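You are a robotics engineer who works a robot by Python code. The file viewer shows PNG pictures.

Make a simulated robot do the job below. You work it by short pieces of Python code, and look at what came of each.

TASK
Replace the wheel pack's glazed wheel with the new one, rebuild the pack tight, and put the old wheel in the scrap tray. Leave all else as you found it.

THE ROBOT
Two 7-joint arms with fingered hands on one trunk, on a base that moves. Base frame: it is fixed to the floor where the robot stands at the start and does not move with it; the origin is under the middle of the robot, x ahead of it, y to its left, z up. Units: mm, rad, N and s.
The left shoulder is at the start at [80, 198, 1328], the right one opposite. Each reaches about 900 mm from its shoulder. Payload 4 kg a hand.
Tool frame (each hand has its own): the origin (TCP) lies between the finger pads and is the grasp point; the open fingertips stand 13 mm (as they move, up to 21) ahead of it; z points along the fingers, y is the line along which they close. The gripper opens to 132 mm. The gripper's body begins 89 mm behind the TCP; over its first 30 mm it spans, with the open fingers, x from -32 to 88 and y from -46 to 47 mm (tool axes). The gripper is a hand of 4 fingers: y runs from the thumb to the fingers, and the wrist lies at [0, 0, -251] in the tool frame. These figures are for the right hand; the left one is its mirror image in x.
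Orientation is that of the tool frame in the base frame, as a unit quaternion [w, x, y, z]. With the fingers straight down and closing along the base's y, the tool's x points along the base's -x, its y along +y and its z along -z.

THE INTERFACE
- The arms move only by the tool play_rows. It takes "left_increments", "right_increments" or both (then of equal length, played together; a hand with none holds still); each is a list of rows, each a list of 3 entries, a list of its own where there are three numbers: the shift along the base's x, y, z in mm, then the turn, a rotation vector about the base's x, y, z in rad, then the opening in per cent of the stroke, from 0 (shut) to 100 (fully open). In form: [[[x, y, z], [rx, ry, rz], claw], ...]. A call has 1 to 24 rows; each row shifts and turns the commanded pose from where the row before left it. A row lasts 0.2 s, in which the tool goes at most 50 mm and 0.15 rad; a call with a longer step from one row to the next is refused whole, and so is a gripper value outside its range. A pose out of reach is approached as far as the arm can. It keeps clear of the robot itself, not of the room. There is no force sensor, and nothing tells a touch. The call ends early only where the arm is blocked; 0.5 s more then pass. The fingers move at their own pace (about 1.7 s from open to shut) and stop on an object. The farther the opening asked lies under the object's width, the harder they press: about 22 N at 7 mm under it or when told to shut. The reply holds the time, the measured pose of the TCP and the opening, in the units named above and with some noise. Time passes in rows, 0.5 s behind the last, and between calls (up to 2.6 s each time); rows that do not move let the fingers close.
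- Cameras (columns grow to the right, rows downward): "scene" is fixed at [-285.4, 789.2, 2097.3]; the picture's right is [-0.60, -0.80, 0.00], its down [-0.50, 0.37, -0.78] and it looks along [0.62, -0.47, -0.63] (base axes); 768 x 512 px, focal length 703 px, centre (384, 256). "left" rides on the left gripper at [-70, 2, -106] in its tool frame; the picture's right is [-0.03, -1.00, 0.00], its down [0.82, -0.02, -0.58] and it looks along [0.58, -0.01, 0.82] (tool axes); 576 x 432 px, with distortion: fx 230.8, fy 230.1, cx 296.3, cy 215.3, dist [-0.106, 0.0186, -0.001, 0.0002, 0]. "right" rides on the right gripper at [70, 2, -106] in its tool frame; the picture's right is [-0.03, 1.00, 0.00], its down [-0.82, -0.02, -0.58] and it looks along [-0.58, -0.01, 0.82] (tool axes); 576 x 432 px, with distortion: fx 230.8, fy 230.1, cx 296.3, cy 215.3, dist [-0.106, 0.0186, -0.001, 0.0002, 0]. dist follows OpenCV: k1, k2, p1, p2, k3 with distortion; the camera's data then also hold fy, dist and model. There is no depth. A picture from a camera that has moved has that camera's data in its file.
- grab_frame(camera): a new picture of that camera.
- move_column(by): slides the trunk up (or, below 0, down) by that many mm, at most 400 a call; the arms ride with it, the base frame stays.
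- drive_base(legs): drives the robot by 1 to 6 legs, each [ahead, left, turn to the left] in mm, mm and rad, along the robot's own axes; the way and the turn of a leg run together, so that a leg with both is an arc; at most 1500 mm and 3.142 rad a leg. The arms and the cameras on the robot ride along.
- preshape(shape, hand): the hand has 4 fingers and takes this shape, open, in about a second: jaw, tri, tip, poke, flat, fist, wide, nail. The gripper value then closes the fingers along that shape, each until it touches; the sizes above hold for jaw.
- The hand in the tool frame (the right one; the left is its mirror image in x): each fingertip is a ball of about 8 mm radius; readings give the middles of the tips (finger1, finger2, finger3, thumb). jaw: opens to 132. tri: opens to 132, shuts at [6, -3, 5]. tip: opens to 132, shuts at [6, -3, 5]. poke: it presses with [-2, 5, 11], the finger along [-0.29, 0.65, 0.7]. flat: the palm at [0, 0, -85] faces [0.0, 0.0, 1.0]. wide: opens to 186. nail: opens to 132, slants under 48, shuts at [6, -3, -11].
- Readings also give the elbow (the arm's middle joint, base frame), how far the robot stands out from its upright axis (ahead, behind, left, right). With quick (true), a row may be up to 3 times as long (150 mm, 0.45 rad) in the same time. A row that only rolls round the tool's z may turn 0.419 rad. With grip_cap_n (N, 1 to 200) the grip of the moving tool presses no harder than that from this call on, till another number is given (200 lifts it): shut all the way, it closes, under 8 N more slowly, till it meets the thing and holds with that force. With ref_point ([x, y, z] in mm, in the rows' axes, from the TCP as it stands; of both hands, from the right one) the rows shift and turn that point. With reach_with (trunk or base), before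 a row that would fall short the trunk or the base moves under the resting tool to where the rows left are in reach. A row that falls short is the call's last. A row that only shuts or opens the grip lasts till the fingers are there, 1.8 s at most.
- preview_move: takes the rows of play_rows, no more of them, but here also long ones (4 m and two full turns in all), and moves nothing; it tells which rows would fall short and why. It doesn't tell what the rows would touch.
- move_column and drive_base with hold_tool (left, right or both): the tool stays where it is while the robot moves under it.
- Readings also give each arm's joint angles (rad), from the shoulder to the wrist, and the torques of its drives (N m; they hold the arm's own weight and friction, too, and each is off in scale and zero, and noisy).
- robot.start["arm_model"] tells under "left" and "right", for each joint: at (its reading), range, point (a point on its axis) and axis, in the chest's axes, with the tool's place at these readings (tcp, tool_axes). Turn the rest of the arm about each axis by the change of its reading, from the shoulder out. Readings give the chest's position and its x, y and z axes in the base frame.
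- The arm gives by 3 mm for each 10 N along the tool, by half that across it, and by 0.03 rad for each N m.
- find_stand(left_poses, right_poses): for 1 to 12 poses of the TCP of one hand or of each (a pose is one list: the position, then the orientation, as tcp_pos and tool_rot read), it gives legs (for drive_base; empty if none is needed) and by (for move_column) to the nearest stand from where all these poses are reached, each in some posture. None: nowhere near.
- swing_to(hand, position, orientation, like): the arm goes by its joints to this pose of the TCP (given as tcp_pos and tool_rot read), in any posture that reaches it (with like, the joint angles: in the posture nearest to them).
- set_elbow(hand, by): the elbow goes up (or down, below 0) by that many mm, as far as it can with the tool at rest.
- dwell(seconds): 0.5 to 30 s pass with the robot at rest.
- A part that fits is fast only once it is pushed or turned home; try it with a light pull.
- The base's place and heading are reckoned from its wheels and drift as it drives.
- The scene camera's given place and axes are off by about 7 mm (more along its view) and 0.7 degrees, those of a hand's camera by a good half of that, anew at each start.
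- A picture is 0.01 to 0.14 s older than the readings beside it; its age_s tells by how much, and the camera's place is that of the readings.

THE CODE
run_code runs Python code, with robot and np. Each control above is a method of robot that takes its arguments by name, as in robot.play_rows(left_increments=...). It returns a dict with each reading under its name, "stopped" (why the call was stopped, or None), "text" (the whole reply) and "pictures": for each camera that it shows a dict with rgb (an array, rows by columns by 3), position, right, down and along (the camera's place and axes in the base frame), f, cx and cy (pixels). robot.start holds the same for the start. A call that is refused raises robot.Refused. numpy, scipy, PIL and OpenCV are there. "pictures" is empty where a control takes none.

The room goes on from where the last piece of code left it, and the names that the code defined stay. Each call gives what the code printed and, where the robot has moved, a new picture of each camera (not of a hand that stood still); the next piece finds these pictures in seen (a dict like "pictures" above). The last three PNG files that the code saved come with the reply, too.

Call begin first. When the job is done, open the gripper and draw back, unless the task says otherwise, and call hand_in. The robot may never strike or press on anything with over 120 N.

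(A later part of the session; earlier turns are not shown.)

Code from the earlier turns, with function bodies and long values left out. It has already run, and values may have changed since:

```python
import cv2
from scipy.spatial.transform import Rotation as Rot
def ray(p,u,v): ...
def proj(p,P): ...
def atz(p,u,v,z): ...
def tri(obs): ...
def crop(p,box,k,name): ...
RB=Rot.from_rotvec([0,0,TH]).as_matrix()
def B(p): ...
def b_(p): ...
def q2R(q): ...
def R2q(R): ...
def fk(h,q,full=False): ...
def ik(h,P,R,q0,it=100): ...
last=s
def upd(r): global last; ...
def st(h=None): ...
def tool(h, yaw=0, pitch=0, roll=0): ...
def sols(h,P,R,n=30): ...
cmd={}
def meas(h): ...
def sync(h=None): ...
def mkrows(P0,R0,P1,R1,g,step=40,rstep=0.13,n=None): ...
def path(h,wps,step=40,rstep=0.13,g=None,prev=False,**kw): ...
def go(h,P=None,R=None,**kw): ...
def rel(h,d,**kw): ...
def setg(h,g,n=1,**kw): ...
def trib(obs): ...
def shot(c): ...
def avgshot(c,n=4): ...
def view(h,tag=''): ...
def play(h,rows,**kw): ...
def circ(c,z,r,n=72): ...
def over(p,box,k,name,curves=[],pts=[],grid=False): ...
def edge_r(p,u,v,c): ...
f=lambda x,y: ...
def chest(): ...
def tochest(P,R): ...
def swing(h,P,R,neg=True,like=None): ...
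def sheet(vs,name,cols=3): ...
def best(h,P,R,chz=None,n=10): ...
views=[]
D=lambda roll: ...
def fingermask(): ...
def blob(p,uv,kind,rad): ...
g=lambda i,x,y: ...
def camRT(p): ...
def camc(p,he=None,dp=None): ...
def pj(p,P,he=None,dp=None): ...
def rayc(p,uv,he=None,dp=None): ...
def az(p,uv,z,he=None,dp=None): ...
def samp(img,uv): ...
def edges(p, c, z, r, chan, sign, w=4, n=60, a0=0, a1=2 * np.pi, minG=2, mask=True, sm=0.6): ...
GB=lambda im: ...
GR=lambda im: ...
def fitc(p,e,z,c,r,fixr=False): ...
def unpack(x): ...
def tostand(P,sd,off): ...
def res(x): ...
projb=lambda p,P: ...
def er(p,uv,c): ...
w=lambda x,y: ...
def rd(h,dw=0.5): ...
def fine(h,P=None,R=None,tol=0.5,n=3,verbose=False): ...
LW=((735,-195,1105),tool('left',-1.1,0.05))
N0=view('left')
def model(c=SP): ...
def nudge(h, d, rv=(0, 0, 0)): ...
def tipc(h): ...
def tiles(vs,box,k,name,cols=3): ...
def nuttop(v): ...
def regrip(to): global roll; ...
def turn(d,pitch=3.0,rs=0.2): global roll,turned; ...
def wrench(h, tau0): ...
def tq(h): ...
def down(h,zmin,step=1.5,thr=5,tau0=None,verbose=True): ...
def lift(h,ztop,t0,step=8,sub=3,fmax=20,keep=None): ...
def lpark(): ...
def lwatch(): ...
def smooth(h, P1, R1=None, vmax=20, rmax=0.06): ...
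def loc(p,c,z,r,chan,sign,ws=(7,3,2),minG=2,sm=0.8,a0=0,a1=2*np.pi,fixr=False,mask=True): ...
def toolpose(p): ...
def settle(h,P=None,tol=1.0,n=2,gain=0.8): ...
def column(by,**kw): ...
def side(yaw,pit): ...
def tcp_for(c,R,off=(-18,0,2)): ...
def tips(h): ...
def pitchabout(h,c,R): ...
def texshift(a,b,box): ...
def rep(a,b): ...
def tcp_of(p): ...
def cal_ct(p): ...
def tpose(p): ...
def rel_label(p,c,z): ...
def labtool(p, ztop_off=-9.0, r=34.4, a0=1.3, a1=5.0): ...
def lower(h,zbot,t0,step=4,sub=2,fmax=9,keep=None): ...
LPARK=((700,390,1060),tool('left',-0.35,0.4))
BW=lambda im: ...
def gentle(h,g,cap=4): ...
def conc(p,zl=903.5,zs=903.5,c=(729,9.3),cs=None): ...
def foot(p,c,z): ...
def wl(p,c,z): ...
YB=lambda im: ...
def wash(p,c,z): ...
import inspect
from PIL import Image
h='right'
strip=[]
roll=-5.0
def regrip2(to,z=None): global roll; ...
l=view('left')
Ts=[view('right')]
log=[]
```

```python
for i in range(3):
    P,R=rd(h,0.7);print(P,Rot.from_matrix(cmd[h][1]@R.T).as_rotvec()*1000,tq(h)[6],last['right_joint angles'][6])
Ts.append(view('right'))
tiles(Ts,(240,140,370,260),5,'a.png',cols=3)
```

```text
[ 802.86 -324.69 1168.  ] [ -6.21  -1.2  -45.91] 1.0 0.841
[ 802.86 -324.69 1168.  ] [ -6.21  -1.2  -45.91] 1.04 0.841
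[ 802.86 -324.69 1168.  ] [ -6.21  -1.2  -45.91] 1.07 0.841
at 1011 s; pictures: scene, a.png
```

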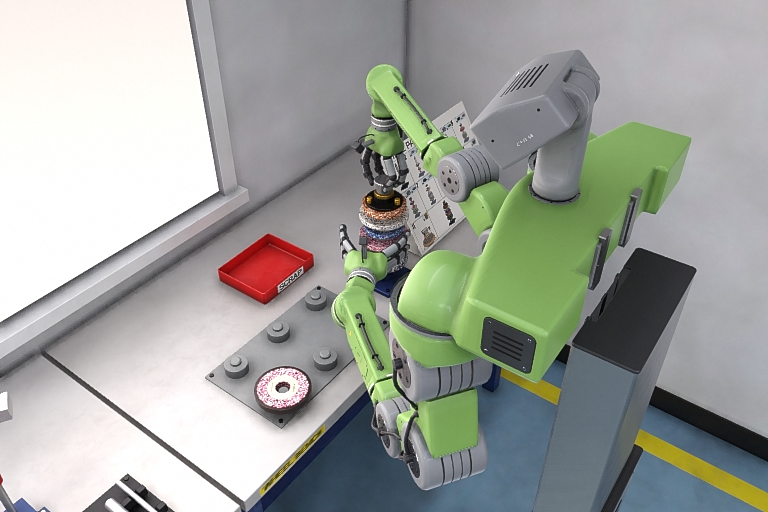

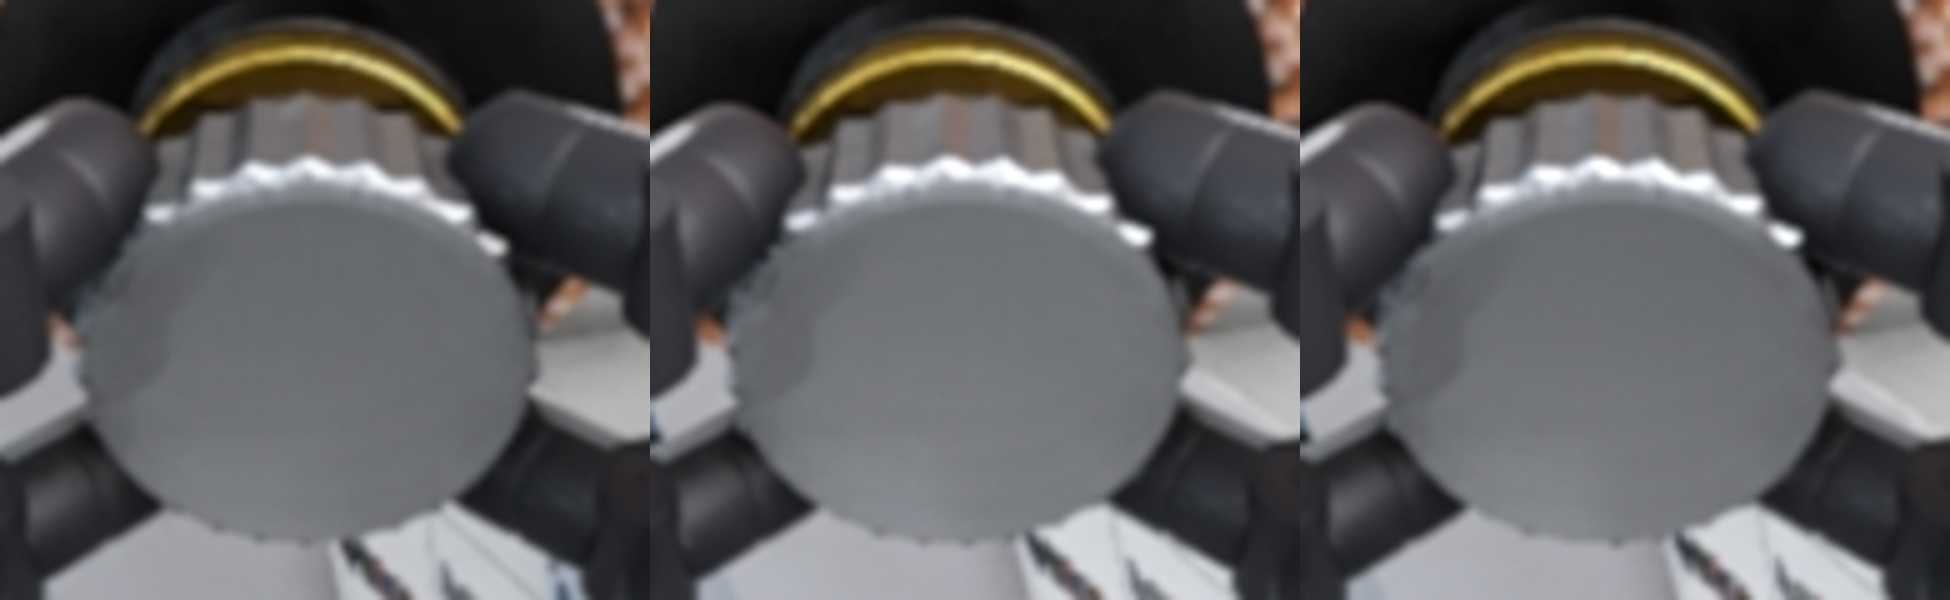

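```python
turn(-0.025,2.5)
setg(h,50);setg(h,50)
rel(h,[0,0,45],step=10)
a=view('right');l=view('left')
tiles([N0,l],(200,40,400,320),4,'b.png',cols=2)
tiles([N0,l],(250,40,340,130),9,'c.png',cols=2)
```

```text
turned -25.25 [ 802.86 -324.69 1168.  ] lag [ -8.92  -0.55 -35.03] [3.18, 18.1, 12.51, 6.37, -0.92, -0.34, 0.82]
at 1016 s; pictures: scene, right, b.png, c.png
```

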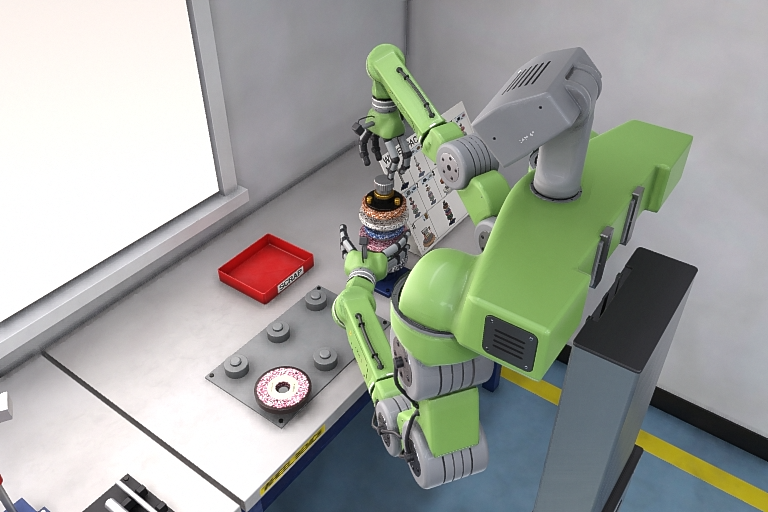

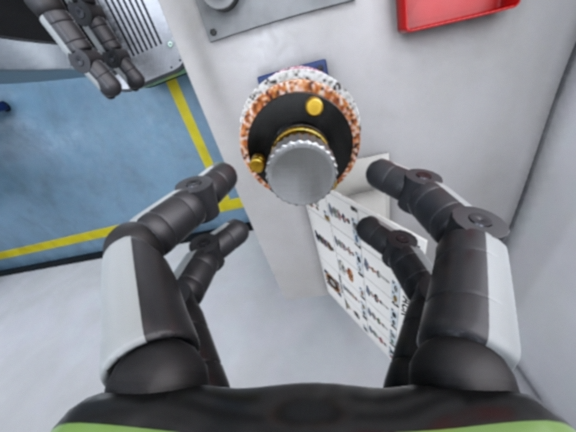

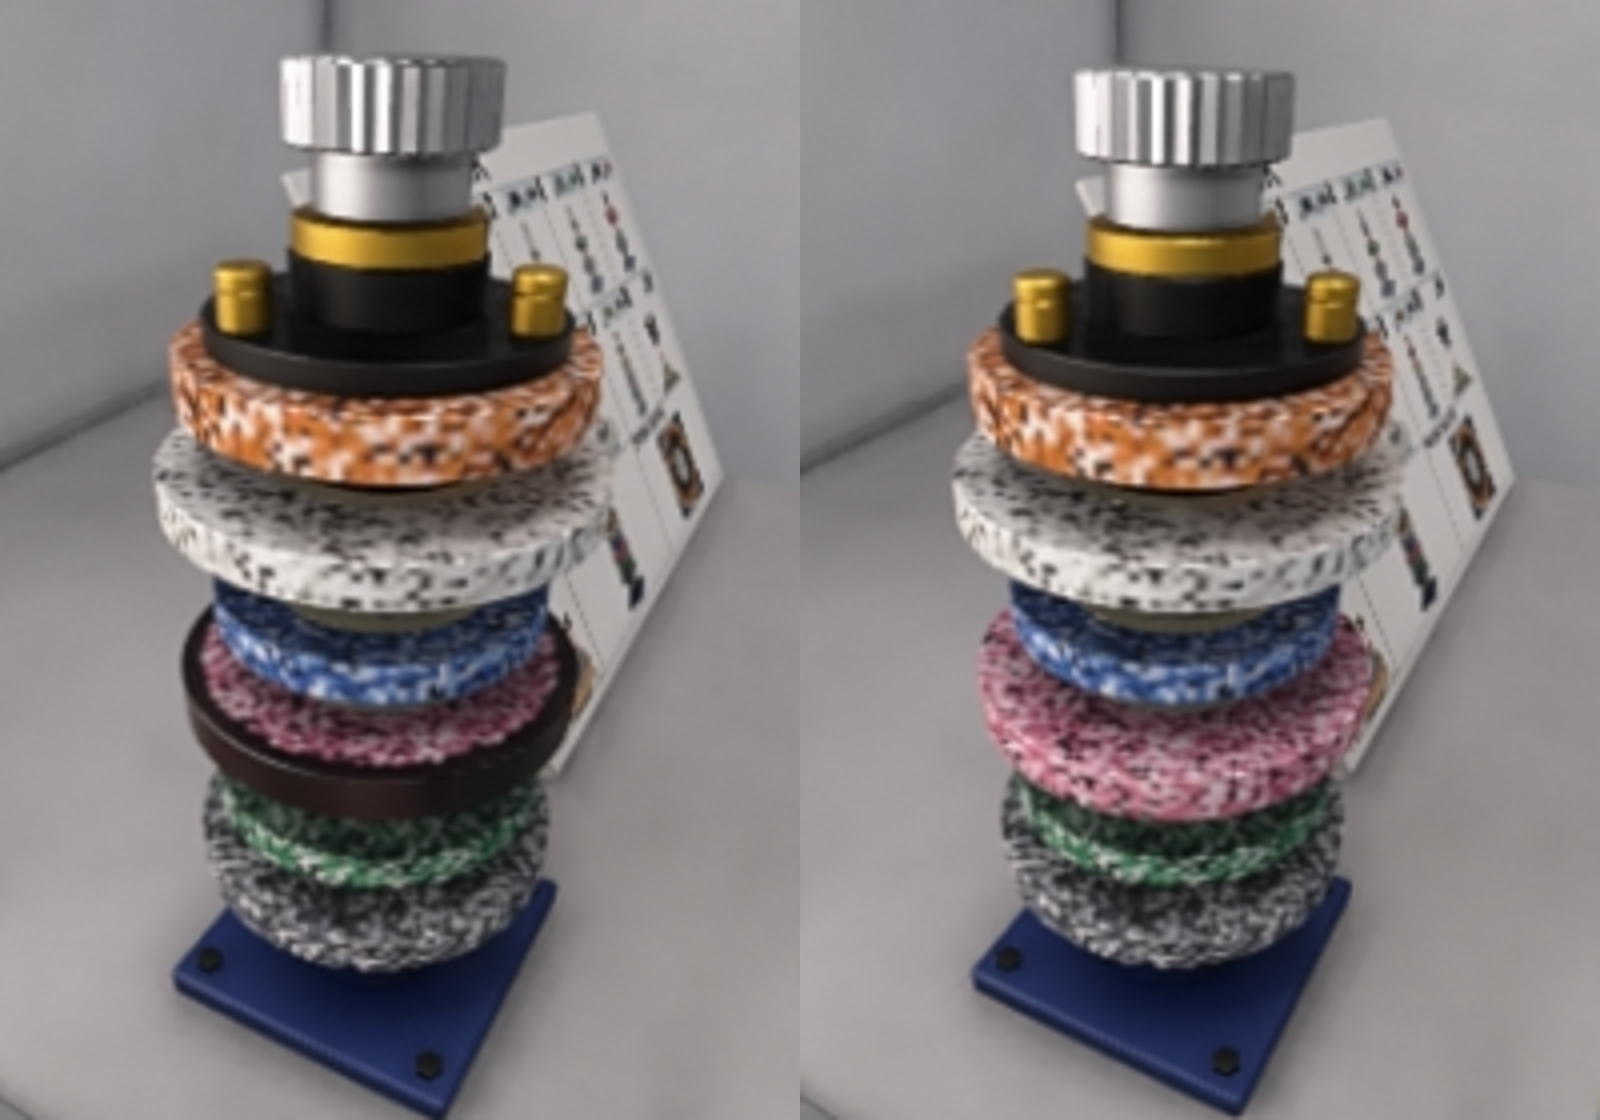

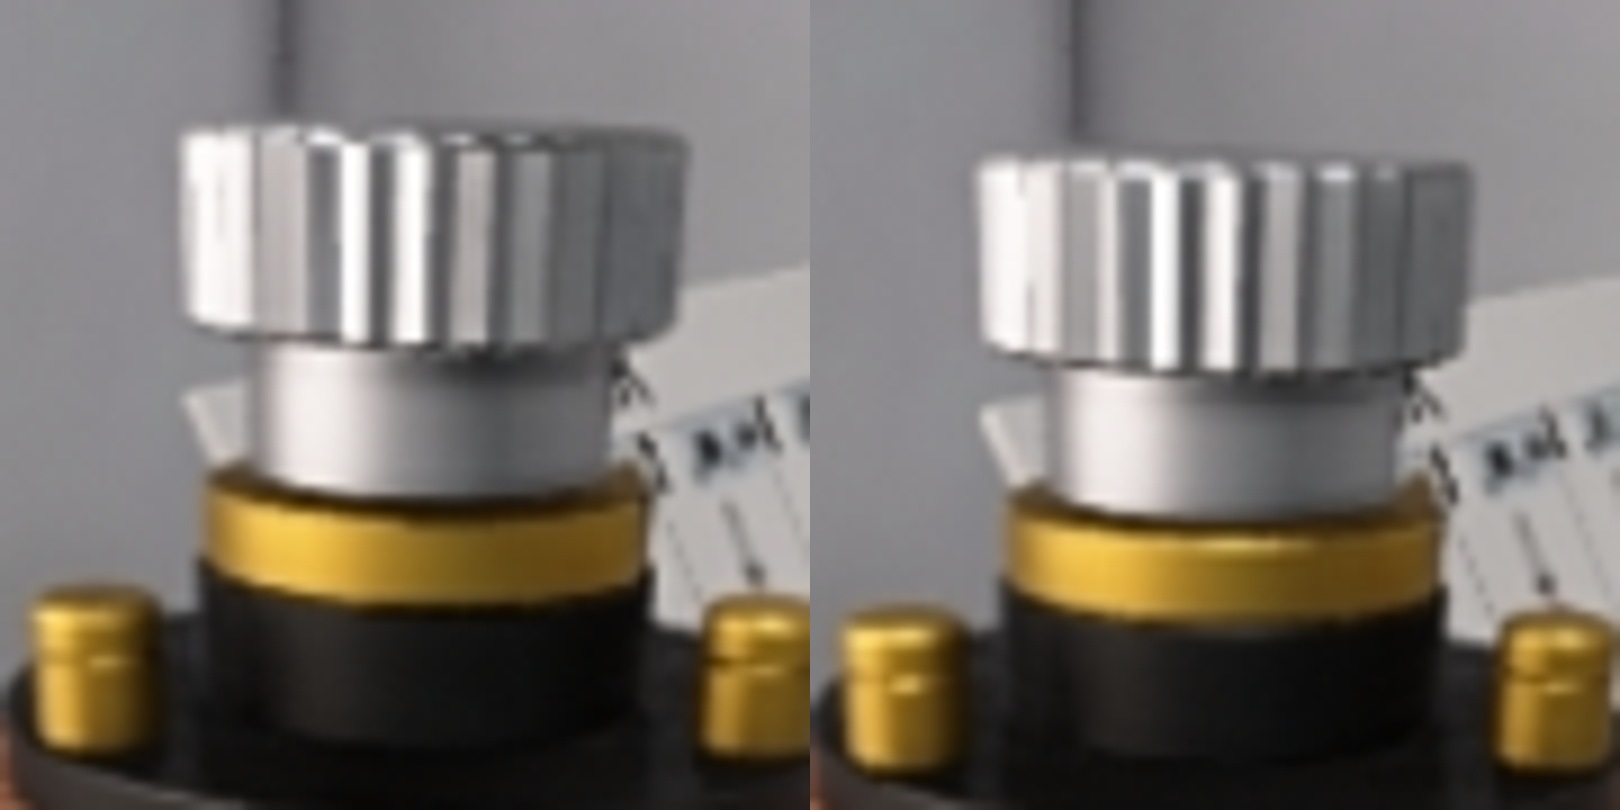

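```python
print(LPARK[1])
path('left',[((750,-100,1105),LW[1]),((800,30,1110),tool('left',-0.8,0.15)),((810,200,1110),tool('left',-0.5,0.2)),((740,400,1090),LPARK[1])],step=30)
print(meas('left')[0],last['left_joint angles'])
wps=[((815,-230,1210),D(-2.0)),((850,-160,1150),D(-2.6)),((850,-150,1060),D(-np.pi))]
path(h,wps,prev=True)
for ro in [-np.pi,-np.pi-0.5,-np.pi+0.5,-2.0]:
    print(ro,best(h,np.array([731.5,145.6,903]),D(ro)))
```

```text
[[-0.37  0.34  0.87]
 [ 0.13  0.94 -0.32]
 [-0.92  0.   -0.39]]
[ 737.96  400.64 1090.4 ] [0.737, -0.649, 1.239, 1.23, 1.484, -1.496, 0.866]
every row is in reach
right fingertips at the last pose, as now bent (base frame): [[826.0, 136.0, 1054.0], [861.0, 147.0, 1054.0], [885.0, 69.0, 1054.0], [850.0, 57.0, 1054.0]]
-3.141592653589793 (np.float64(0.3889611361773781), array([-0.55,  0.33,  0.78,  0.42,  0.59, -1.86, -0.41]), array([ 268.39,  -81.82, -200.42]))
-3.641592653589793 (np.float64(0.040289761506203614), array([-0.55,  0.8 , -0.41,  1.33,  0.74, -2.14, -0.77]), array([ 265.63,  -83.54, -257.92]))
-2.641592653589793 (np.float64(0.7126915008477681), array([-0.55,  0.48,  0.26,  0.95,  0.71, -2.09,  0.2 ]), array([ 265.49,  -83.62, -247.95]))
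-2.0 (np.float64(0.044397721764528886), array([-0.55,  0.8 , -0.41,  1.33,  0.74, -2.14,  0.87]), array([ 265.65,  -83.52, -257.99]))
at 1021 s; pictures: scene, left
```

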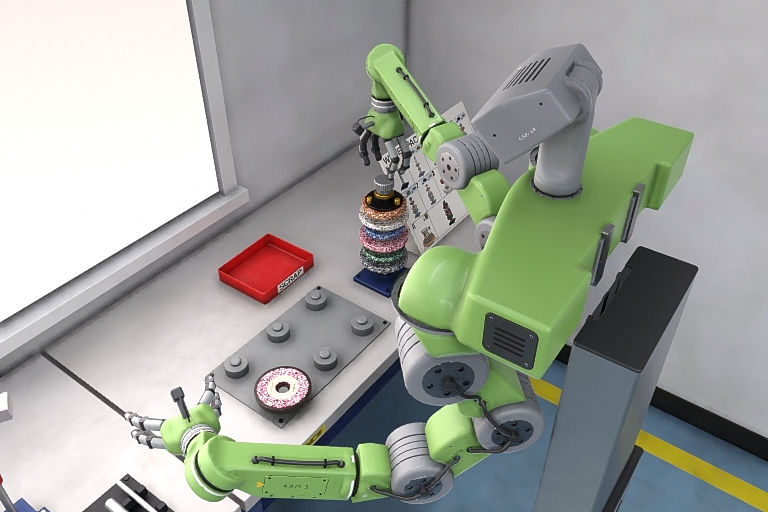

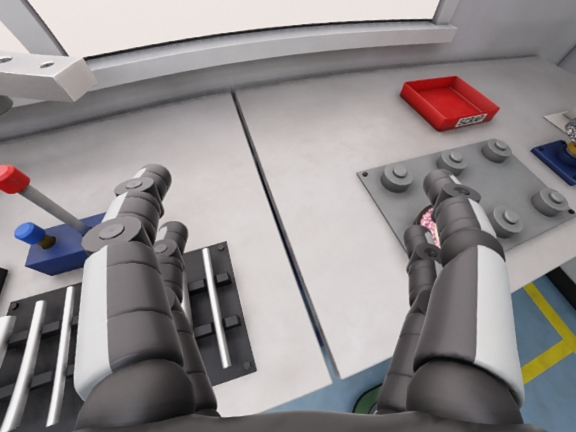

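```python
path(h,[((815,-220,1213),D(-2.0)),((850,-130,1160),D(-2.6)),((850,-120,1080),D(-np.pi))],step=30,g=100)
rd(h,0.6)
TR0=view('right');print(TR0['tcp'][0],last['right_joint angles'],last['right_elbow'])
crop(TR0,(0,0,576,432),2.5,'a.png')
```

```text
[ 848.42 -117.6  1079.6 ] [-0.014, 0.567, 0.766, 0.585, 0.97, -2.482, -0.578] [562.5, 36.0, 1262.5]
at 1026 s; pictures: scene, right, a.png
```

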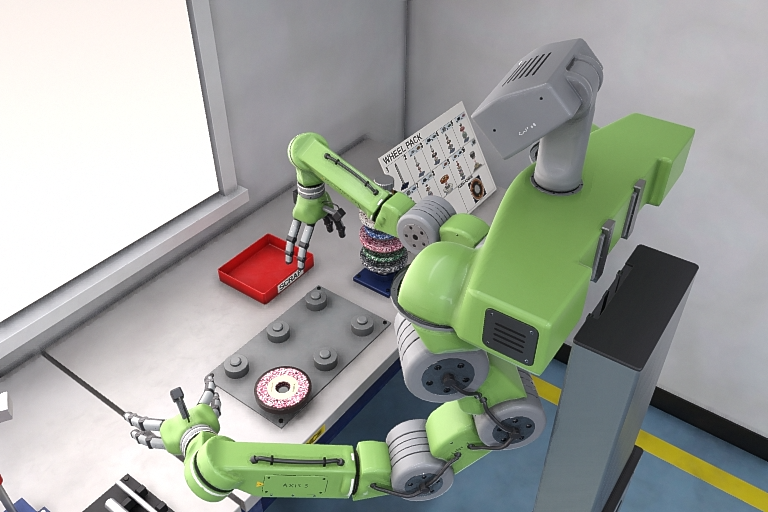

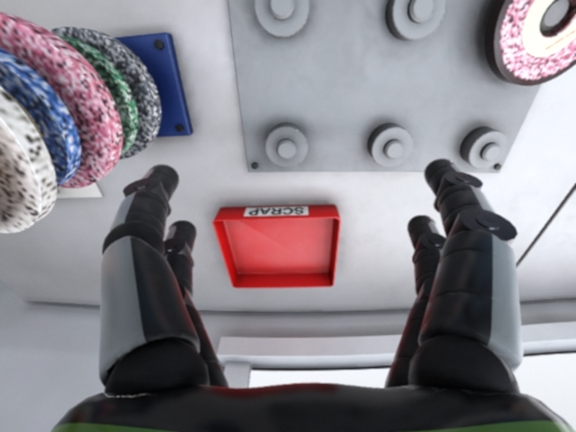

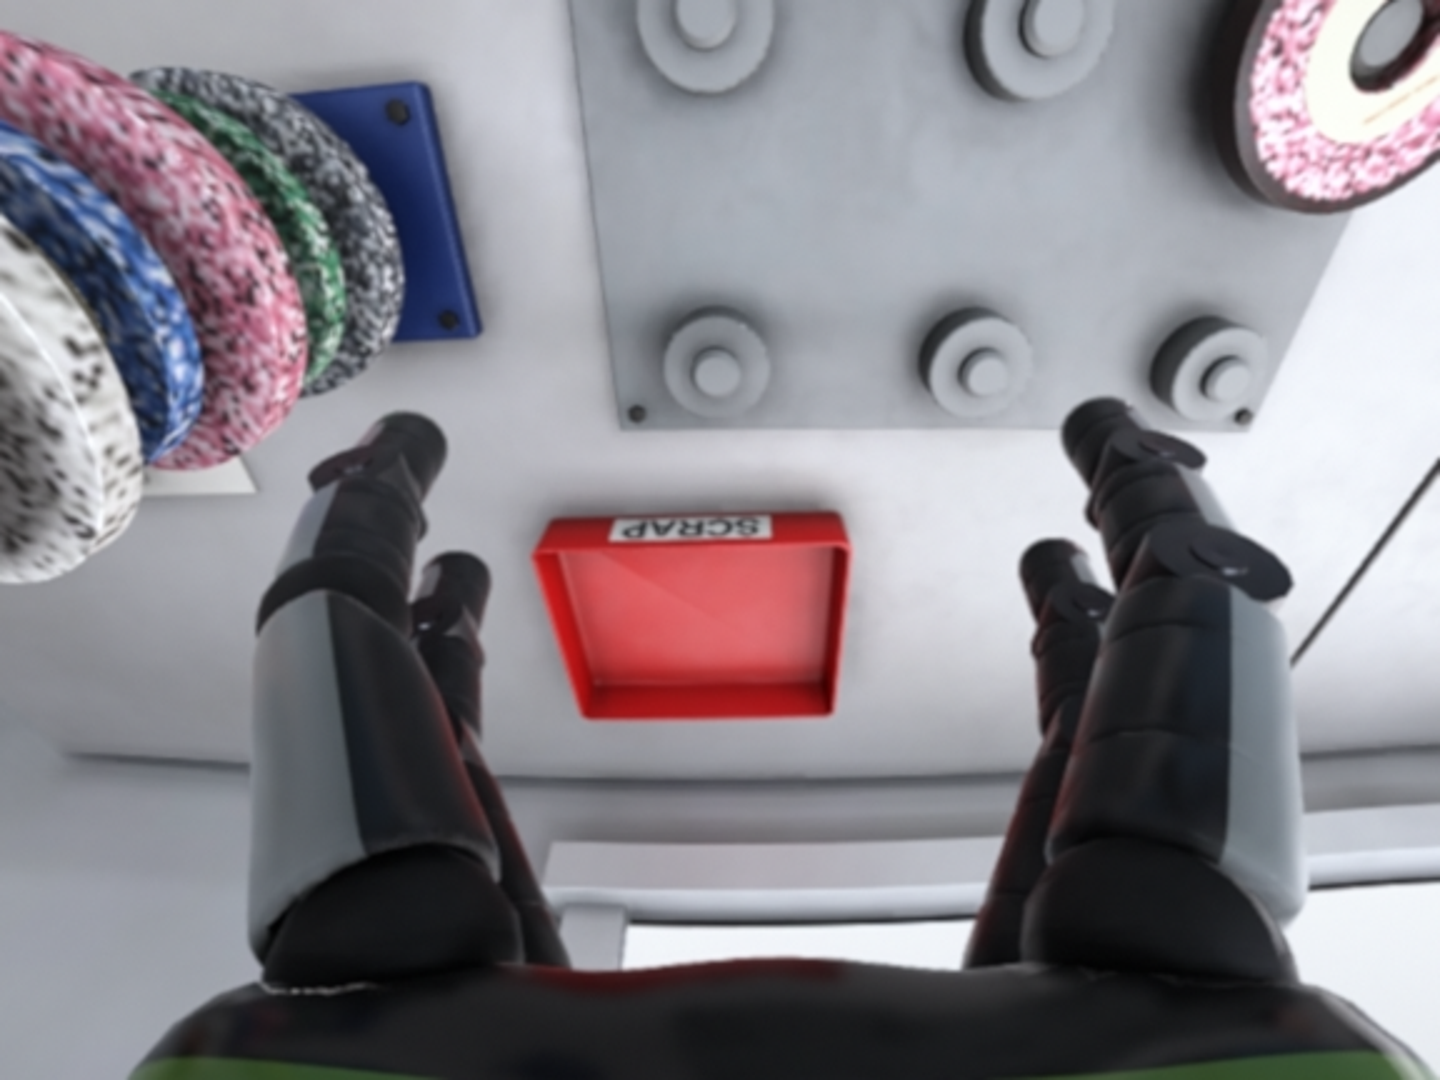

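```python
bot=np.array([[551,519],[838,511]])/2.5-0.3
rim=np.array([[532,553],[852,543],[835,714],[583,718]])/2.5-0.3
print(az(TR0,bot,862.5))
for z in [890,895,900,905]: print(z,az(TR0,rim,z).round(0).tolist())
print('far floor',az(TR0,np.array([[593,686],[822,682]])/2.5-0.3,865))
print('pegs',az(TR0,np.array([[717,372],[984,372],[1226,378],[705,18]])/2.5-0.3,891))
v=views[35]
r2=np.array([[146,156],[290,176],[289,310],[172,292]])/1.5-0.2
for z in [895,900,905]: print(z,az(v,r2,z).round(0).tolist())
print(robot.start['text'][-900:])
```

```text
[[ 983.57 -252.59  862.5 ]
 [ 980.5   -61.53  862.5 ]]
890 [[991.0, -259.0, 890.0], [987.0, -56.0, 890.0], [1156.0, -53.0, 890.0], [1160.0, -257.0, 890.0]]
895 [[988.0, -257.0, 895.0], [983.0, -57.0, 895.0], [1150.0, -54.0, 895.0], [1153.0, -255.0, 895.0]]
900 [[984.0, -254.0, 900.0], [980.0, -58.0, 900.0], [1143.0, -55.0, 900.0], [1147.0, -253.0, 900.0]]
905 [[980.0, -252.0, 905.0], [976.0, -59.0, 905.0], [1137.0, -56.0, 905.0], [1140.0, -250.0, 905.0]]
far floor [[1149.37 -252.21  865.  ]
 [1146.2   -61.53  865.  ]]
pegs [[ 875.93 -135.59  891.  ]
 [ 876.73    3.93  891.  ]
 [ 877.5   144.29  891.  ]
 [ 728.05 -134.8   891.  ]]
895 [[1153.0, -250.0, 895.0], [975.0, -264.0, 895.0], [973.0, -67.0, 895.0], [1153.0, -54.0, 895.0]]
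900 [[1149.0, -252.0, 900.0], [973.0, -265.0, 900.0], [971.0, -71.0, 900.0], [1149.0, -58.0, 900.0]]
905 [[1146.0, -254.0, 905.0], [971.0, -267.0, 905.0], [969.0, -75.0, 905.0], [1145.0, -62.0, 905.0]]
jaw
left_fingertips: [[-17.3, 74.9, 5.2], [17.5, 73.9, 4.9], [18.0, -74.1, 4.9], [-18.3, -74.7, 4.3]]
left_joint angles: [-0.501, -1.08, 1.66, 1.477, 1.862, 2.843, -2.349]
left_joint torques: [-0.01, 2.3, 11.9, 6.66, 0.05, -0.13, 0.01]
left_elbow: [56.2, 212.2, 1128.1]
right_tcp_pos: [330.7, -203.4, 987.7]
right_tool_rot: [0.0, 0.0, 1.0, 0.0]
right_grip_width: 131.9
right_shape: jaw
right_fingertips: [[18.3, 74.1, 5.7], [-18.1, 73.7, 4.5], [-17.6, -74.5, 5.9], [17.7, -73.8, 4.7]]
right_joint angles: [0.019, -1.119, 1.642, 1.536, 1.848, 2.857, 0.258]
right_joint torques: [0.59, 2.01, 9.65, 5.69, -0.03, -0.07, -0.03]
right_elbow: [41.1, -197.6, 1125.3]
trunk travel left (down, up): [-737.0, 103.0]
robot x, y, heading: [-3.4, 3.4, -0.001]
stands out: [404.0, 275.0, 346.0, 286.0]
chest position: [-0.1, 1.3, 1327.9]
chest axes: [[1.0, 0.0, -0.0006], [0.0, 1.0, 0.0001], [0.0006, -0.0001, 1.0]]
at 1026 s; pictures: none, as the robot has not moved
```

```python
TC=np.array([1064.,-155.])
def pose7(P,R):
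    q=Rot.from_matrix(RB@R).as_quat();return list(map(float,B(np.array(P,float))))+[float(q[3]),float(q[0]),float(q[1]),float(q[2])]
r=robot.find_stand(right_poses=[pose7((1064,-155,960),D(-np.pi)),pose7((1064,-155,876),D(-np.pi))]);print(r['text'])
c,A=chest();print(c,b_(c))
for dn,dt,chz in [(120,0,1200),(150,0,1250),(170,0,1280),(200,0,1300),(200,40,1300),(230,40,1330)]:
    o=[best(h,np.array([1064-dn,-155-dt,z]),D(-np.pi),chz) for z in (960,876)]
    print(dn,dt,chz,[None if x is None else (round(x[0],2),x[1].round(2)) for x in o])
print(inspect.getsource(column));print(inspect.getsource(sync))
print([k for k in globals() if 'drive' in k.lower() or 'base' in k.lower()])
```

```text
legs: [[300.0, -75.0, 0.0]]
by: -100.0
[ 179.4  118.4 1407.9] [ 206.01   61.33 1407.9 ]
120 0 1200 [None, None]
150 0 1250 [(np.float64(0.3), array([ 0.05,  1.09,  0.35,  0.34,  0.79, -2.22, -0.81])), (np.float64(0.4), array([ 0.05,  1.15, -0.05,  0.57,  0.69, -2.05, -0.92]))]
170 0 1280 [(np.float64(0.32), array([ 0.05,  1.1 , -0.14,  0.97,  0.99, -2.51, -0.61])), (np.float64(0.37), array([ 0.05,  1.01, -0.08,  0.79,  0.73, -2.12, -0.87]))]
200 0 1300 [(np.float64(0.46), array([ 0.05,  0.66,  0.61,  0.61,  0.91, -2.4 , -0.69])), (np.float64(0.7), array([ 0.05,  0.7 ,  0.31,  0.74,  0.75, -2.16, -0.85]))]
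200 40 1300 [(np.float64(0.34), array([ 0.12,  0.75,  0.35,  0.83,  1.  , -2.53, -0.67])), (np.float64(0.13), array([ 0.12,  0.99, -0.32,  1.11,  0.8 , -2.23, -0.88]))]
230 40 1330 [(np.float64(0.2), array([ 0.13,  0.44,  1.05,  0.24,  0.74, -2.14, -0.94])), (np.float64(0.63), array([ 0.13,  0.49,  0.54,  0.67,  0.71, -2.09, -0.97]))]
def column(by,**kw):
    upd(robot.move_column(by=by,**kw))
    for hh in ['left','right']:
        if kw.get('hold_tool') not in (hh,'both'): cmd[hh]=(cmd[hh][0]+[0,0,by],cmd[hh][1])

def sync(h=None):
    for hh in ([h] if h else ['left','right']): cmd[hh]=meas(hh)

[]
at 1026 s; pictures: scene
```

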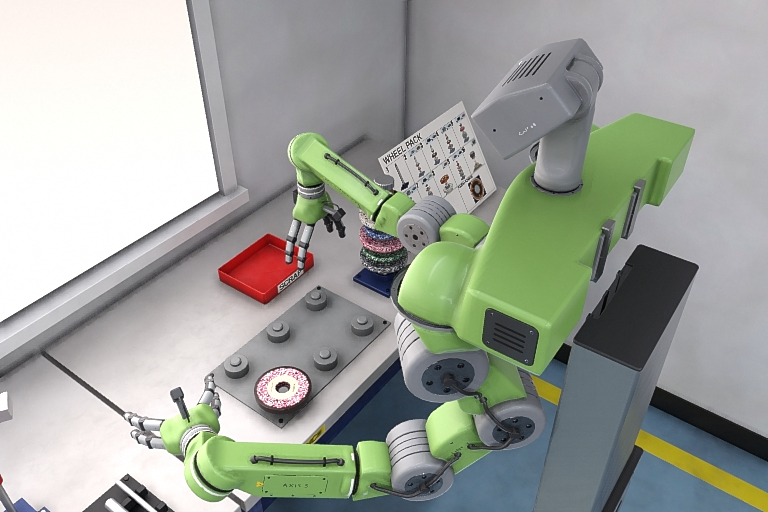

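```python
S=robot.start['pictures']
im=np.hstack([S['left']['rgb'],S['right']['rgb']]); Image.fromarray(im).resize((im.shape[1]*3//2,im.shape[0]*3//2),Image.LANCZOS).save('a.png')
Image.fromarray(S['scene']['rgb']).resize((1536,1024),Image.LANCZOS).save('b.png')
```

```text
at 1026 s; pictures: a.png, b.png
```

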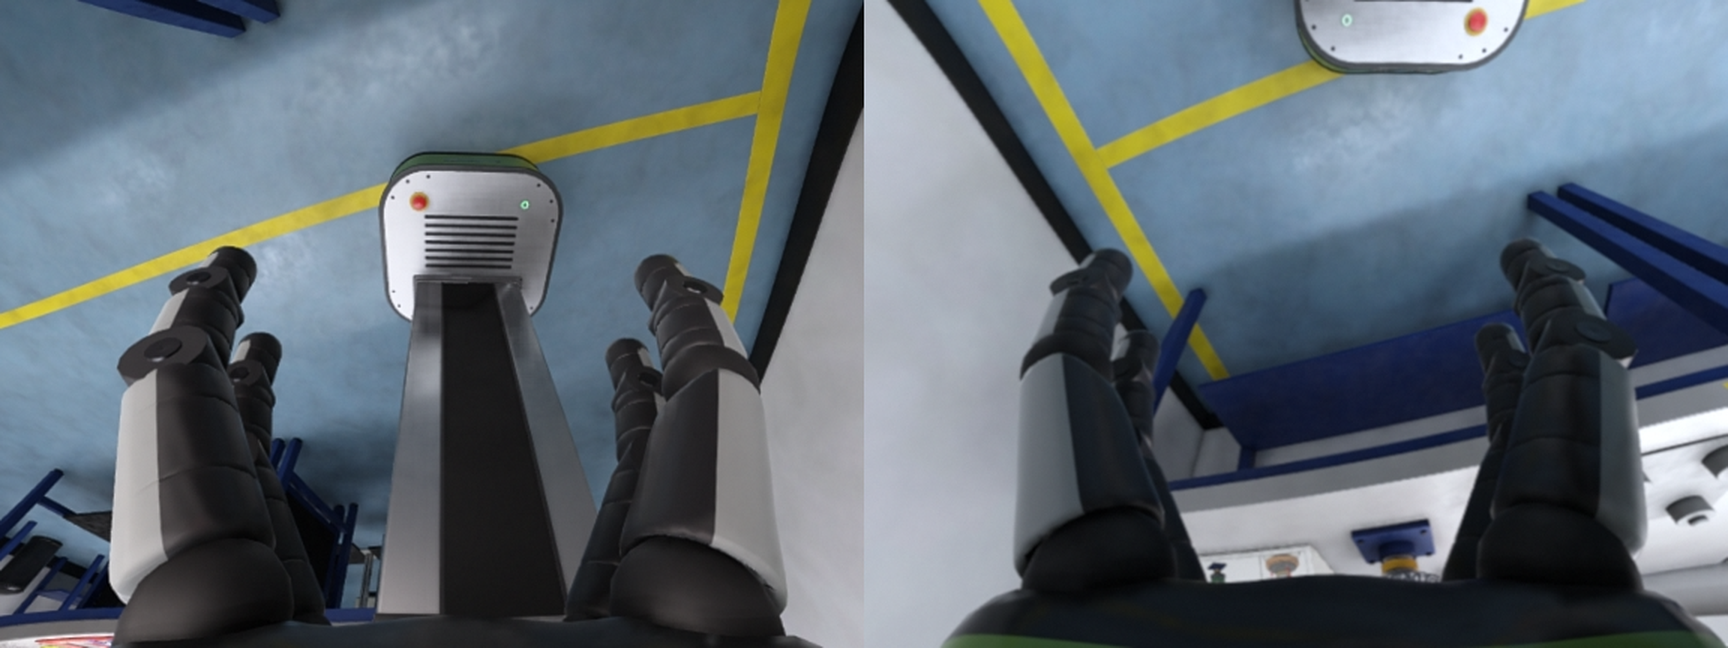

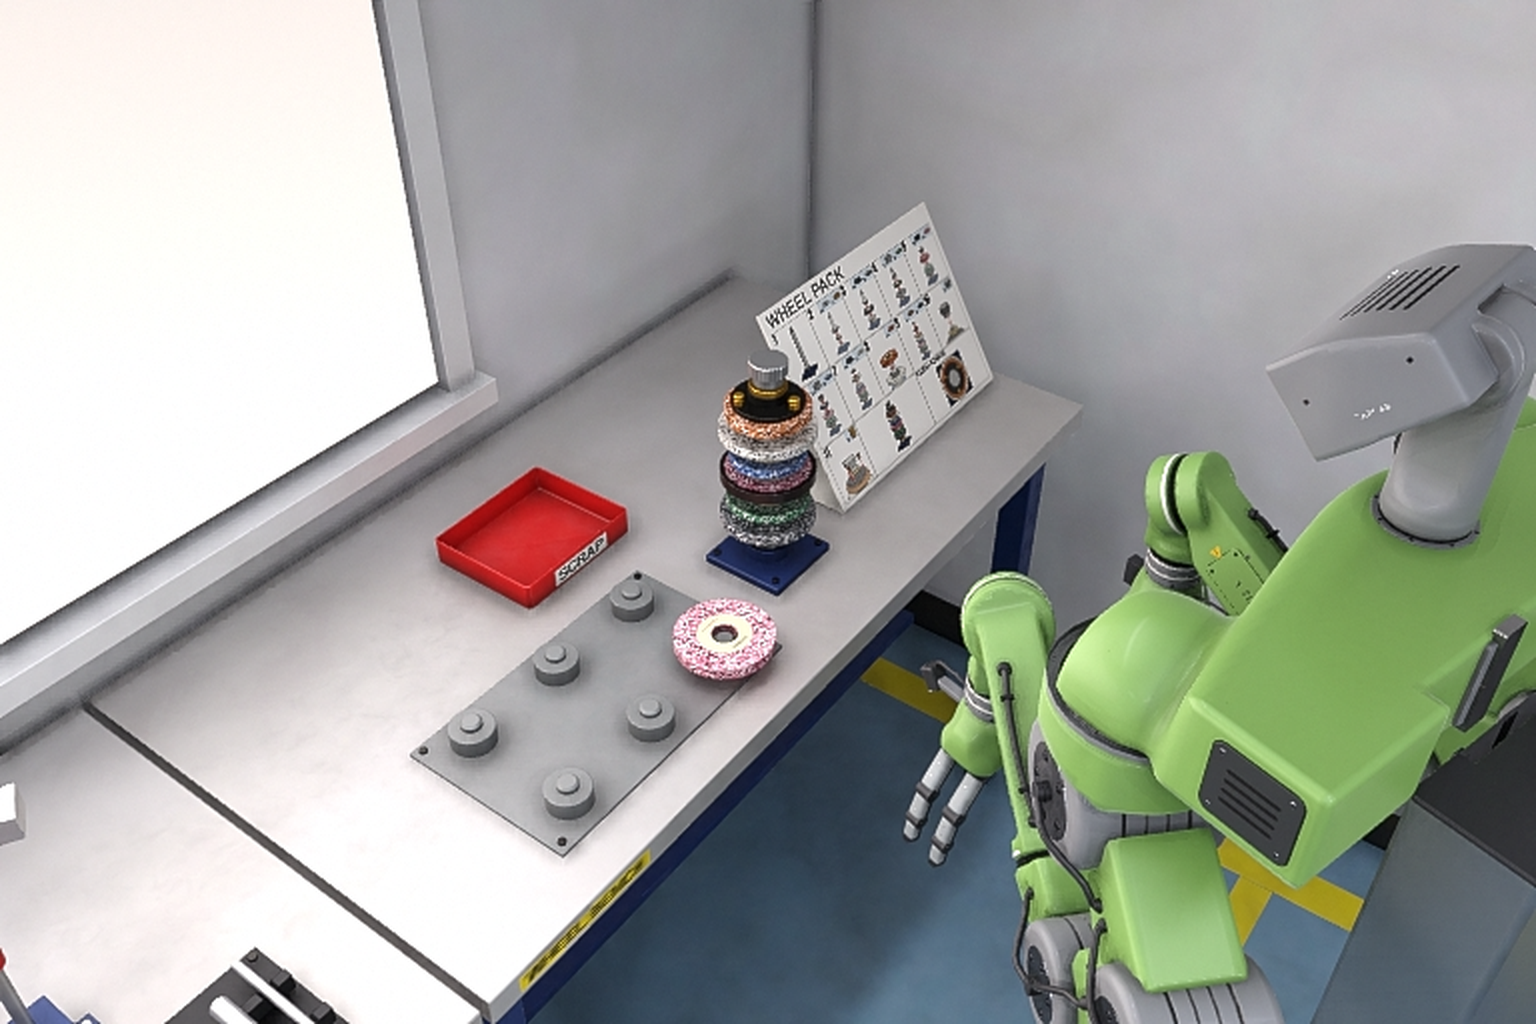

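```python
p=S['right']
def ray0(p,uv):
    K=np.array([[p['f'],0,p['cx']],[0,p['fy'],p['cy']],[0,0,1]])
    u=cv2.undistortPointsIter(np.array(uv,float).reshape(-1,1,2),K,np.array(p['dist'],float),None,None,(3,100,1e-9)).reshape(-1,2)
    d=u[:,:1]*np.array(p['right'])+u[:,1:]*np.array(p['down'])+np.array(p['along'])
    return np.array(p['position']),d
def at0(p,uv,z):
    t,d=ray0(p,uv);return t+d*((z-t[2])/d[:,2])[:,None]
px=lambda L:(np.array(L,float)-[864,0])/1.5
print('leg feet',[b_(x).round() for x in at0(p,px([[1528,207],[1533,193],[1560,196],[1190,290]]),0)])
for z in [100,200,300]: print('shelf',z,[b_(x).round() for x in at0(p,px([[1203,385],[1510,311]]),z)])
pl=S['left']
for z in [150,200,250]: print('base',z,at0(pl,np.array([[380,230],[562,215],[470,165]])/1.5,z).round().tolist())
```

```text
leg feet [array([707., 317.,   0.]), array([664., 333.,   0.]), array([700., 425.,   0.]), array([ 644., -876.,    0.])]
shelf 100 [array([1014., -995.,  100.]), array([1032.,  208.,  100.])]
shelf 200 [array([ 931., -922.,  200.]), array([947., 160., 200.])]
shelf 300 [array([ 848., -849.,  300.]), array([862., 112., 300.])]
base 150 [[29.0, 249.0, 150.0], [88.0, -259.0, 150.0], [210.0, 6.0, 150.0]]
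base 200 [[48.0, 240.0, 200.0], [104.0, -241.0, 200.0], [219.0, 10.0, 200.0]]
base 250 [[66.0, 231.0, 250.0], [119.0, -224.0, 250.0], [228.0, 13.0, 250.0]]
at 1026 s; pictures: none, as the robot has not moved
```

```python
wps=[((800,40,1020),D(-np.pi+0.1)),((731.5,145.6,965),D(-np.pi))]
r=path(h,wps,prev=True)
if 'every row is in reach' in r['text']:
    path(h,wps,step=30)
    settle(h,n=2)
    W0=view('right');print(last['right_joint angles'],last['right_elbow'])
    over(W0,(150,20,450,280),3.5,'a.png',curves=[circ((731.5,145.6),906,62.5),circ((731.5,145.6),906,16)])
```

```text
every row is in reach
right fingertips at the last pose, as now bent (base frame): [[617.0, 416.0, 959.0], [651.0, 427.0, 959.0], [696.0, 286.0, 959.0], [661.0, 274.0, 959.0]]
settled [731.2  145.03 964.1 ] [ 1.17  7.91 -5.12]
[-0.545, 0.316, 0.771, 0.667, 0.775, -2.187, -0.236] [456.1, 116.7, 1195.6]
at 1032 s; pictures: scene, right, a.png
```

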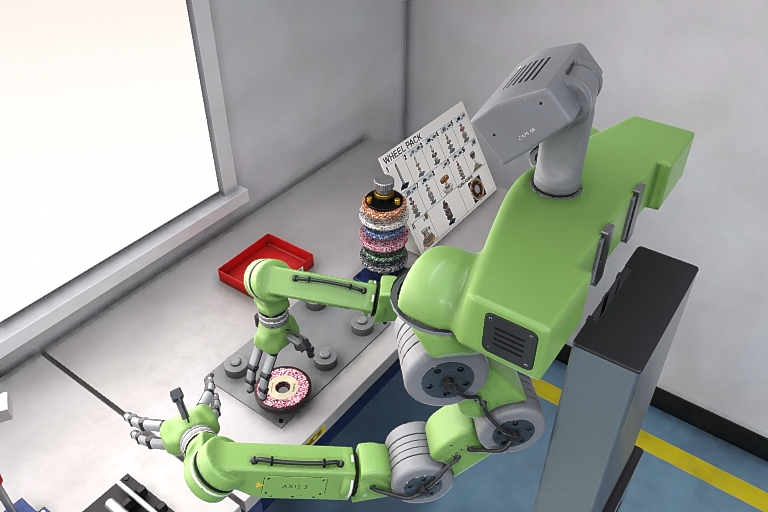

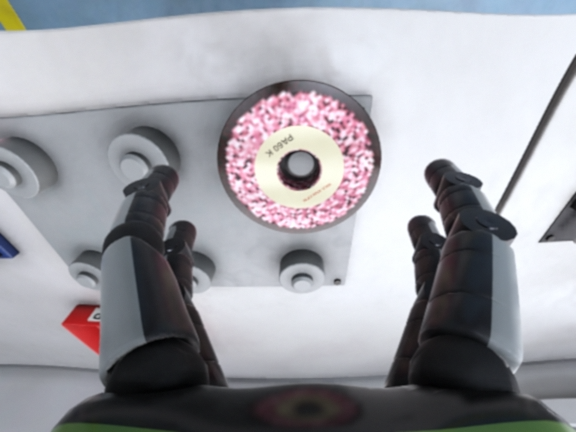

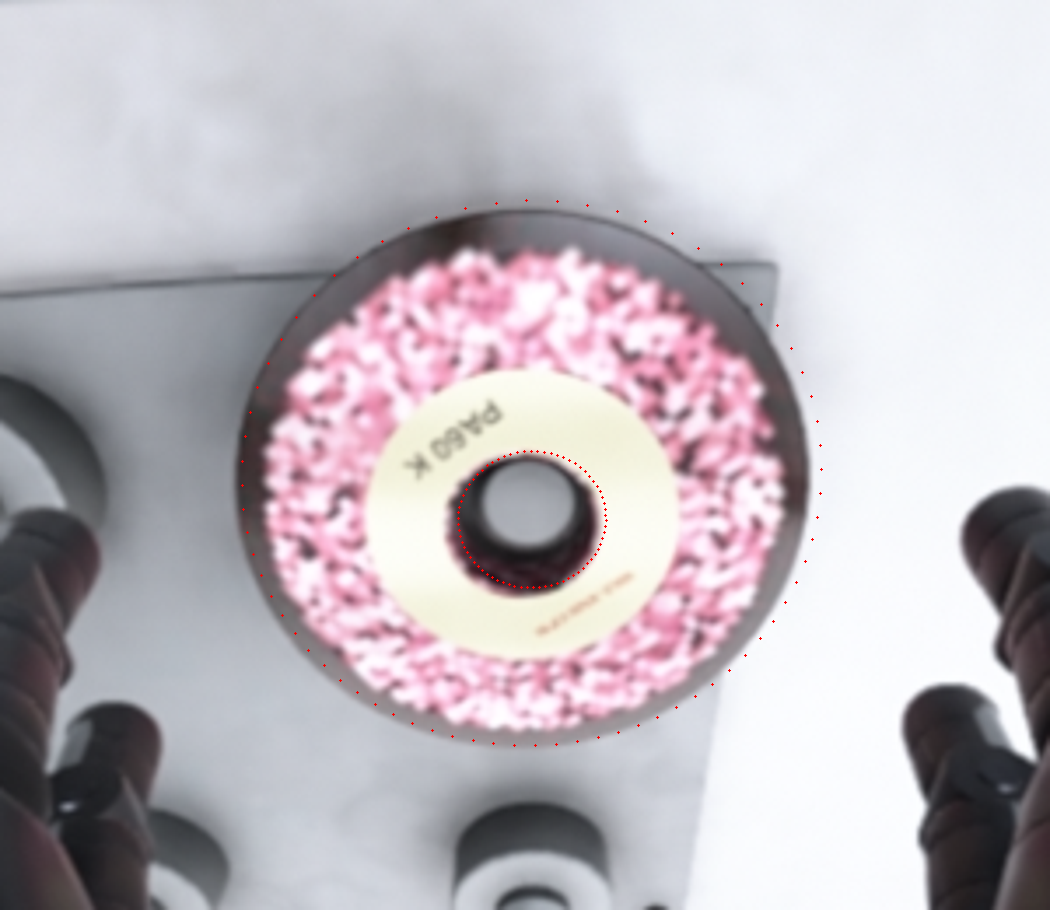

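```python
pts=np.array([[236,478],[810,480],[525,209],[522,747],[320,280],[725,278],[335,672],[715,670]])/3.5+[150,20]-0.36
for z in [900,903,906]:
    Q=az(W0,pts,z);A_=np.c_[2*Q[:,0],2*Q[:,1],np.ones(len(Q))];x=np.linalg.lstsq(A_,(Q[:,:2]**2).sum(1),rcond=None)[0]
    print(z,x[:2],np.sqrt(x[2]+x[0]**2+x[1]**2))
print(tpose(W0)[0],W0['tcp'][0])
```

```text
900 [733.59 143.56] 63.92197150499439
903 [732.27 143.54] 62.784624159930374
906 [730.96 143.53] 61.64727681485631
[729.38 145.73 964.24] [731.2  145.03 964.1 ]
at 1032 s; pictures: none, as the robot has not moved
```

```python
smooth(h,(732.5,143.3,922),vmax=12);settle(h,n=2)
t0=tq(h)
ok=lower(h,903.5,t0,step=6,sub=3,fmax=8)
if ok:
    settle(h,n=2)
    b=gentle(h,72);print(tipc(h),last['right_fingertips'])
W1=view('right')
```

```text
settled [732.48 143.39 921.9 ] [-2.57 -3.67 -2.85]
916.0 [732.42 142.16 914.  ] F [ 0.14  0.26 -1.7 ]
910.0 [731.86 144.1  909.2 ] F [-0.01  0.08 -1.22]
904.0 [732.89 142.33 903.7 ] F [ 0.58  0.36 -1.76]
903.5 [732.29 143.45 903.2 ] F [ 0.    0.09 -0.65]
settled [732.19 143.48 903.2 ] [-0.29 -1.98 -5.12]
grip 118.0 116.2 time 4.1
centre in tool [-1.3  0.5] R 66.7 -> bench [733.99 144.56 902.3 ] [[17.6, 64.3, 6.2], [-18.0, 65.3, 6.1], [-17.3, -64.1, 6.7], [19.2, -63.2, 6.8]]
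at 1044 s; pictures: scene, right
```

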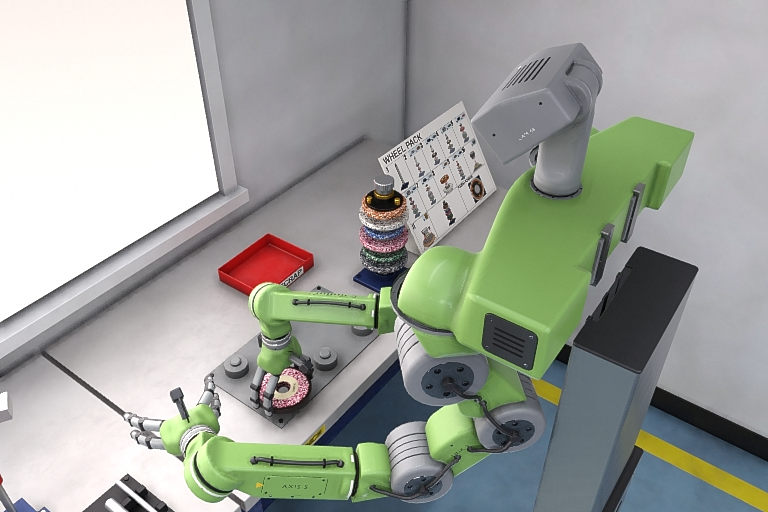

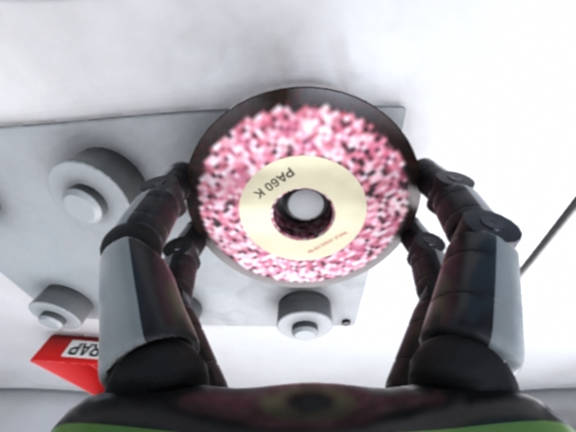

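```python
rel(h,[0,0,2]);t0=tq(h)
lift(h,930,t0,step=8,sub=3,fmax=20)
W2=view('right')
smooth(h,(745,130,990),vmax=15)
W3=view('right');print(last['right_grip_width'],last['right_fingertips'])
tiles([W1,W2,W3],(160,60,450,310),2.2,'a.png',cols=3)
```

```text
913.5 [731.05 143.83 911.6 ] F [ 0.08  0.2  -0.55] tilt [-1.98  0.29 -5.12]
921.5 [733.17 143.6  922.2 ] F [ 0.39  0.09 -0.38] tilt [-0.29 -1.98 -2.85]
929.5 [731.58 143.87 929.5 ] F [ 0.39 -0.14 -0.75] tilt [-0.29 -1.98 -5.12]
930.0 [732.93 143.15 930.6 ] F [ 1.04  0.22 -0.91] tilt [-0.29 -1.98 -5.12]
115.8 [[17.6, 64.3, 6.2], [-18.0, 65.3, 6.1], [-17.3, -64.1, 6.7], [19.2, -63.2, 6.8]]
at 1050 s; pictures: scene, right, a.png
```

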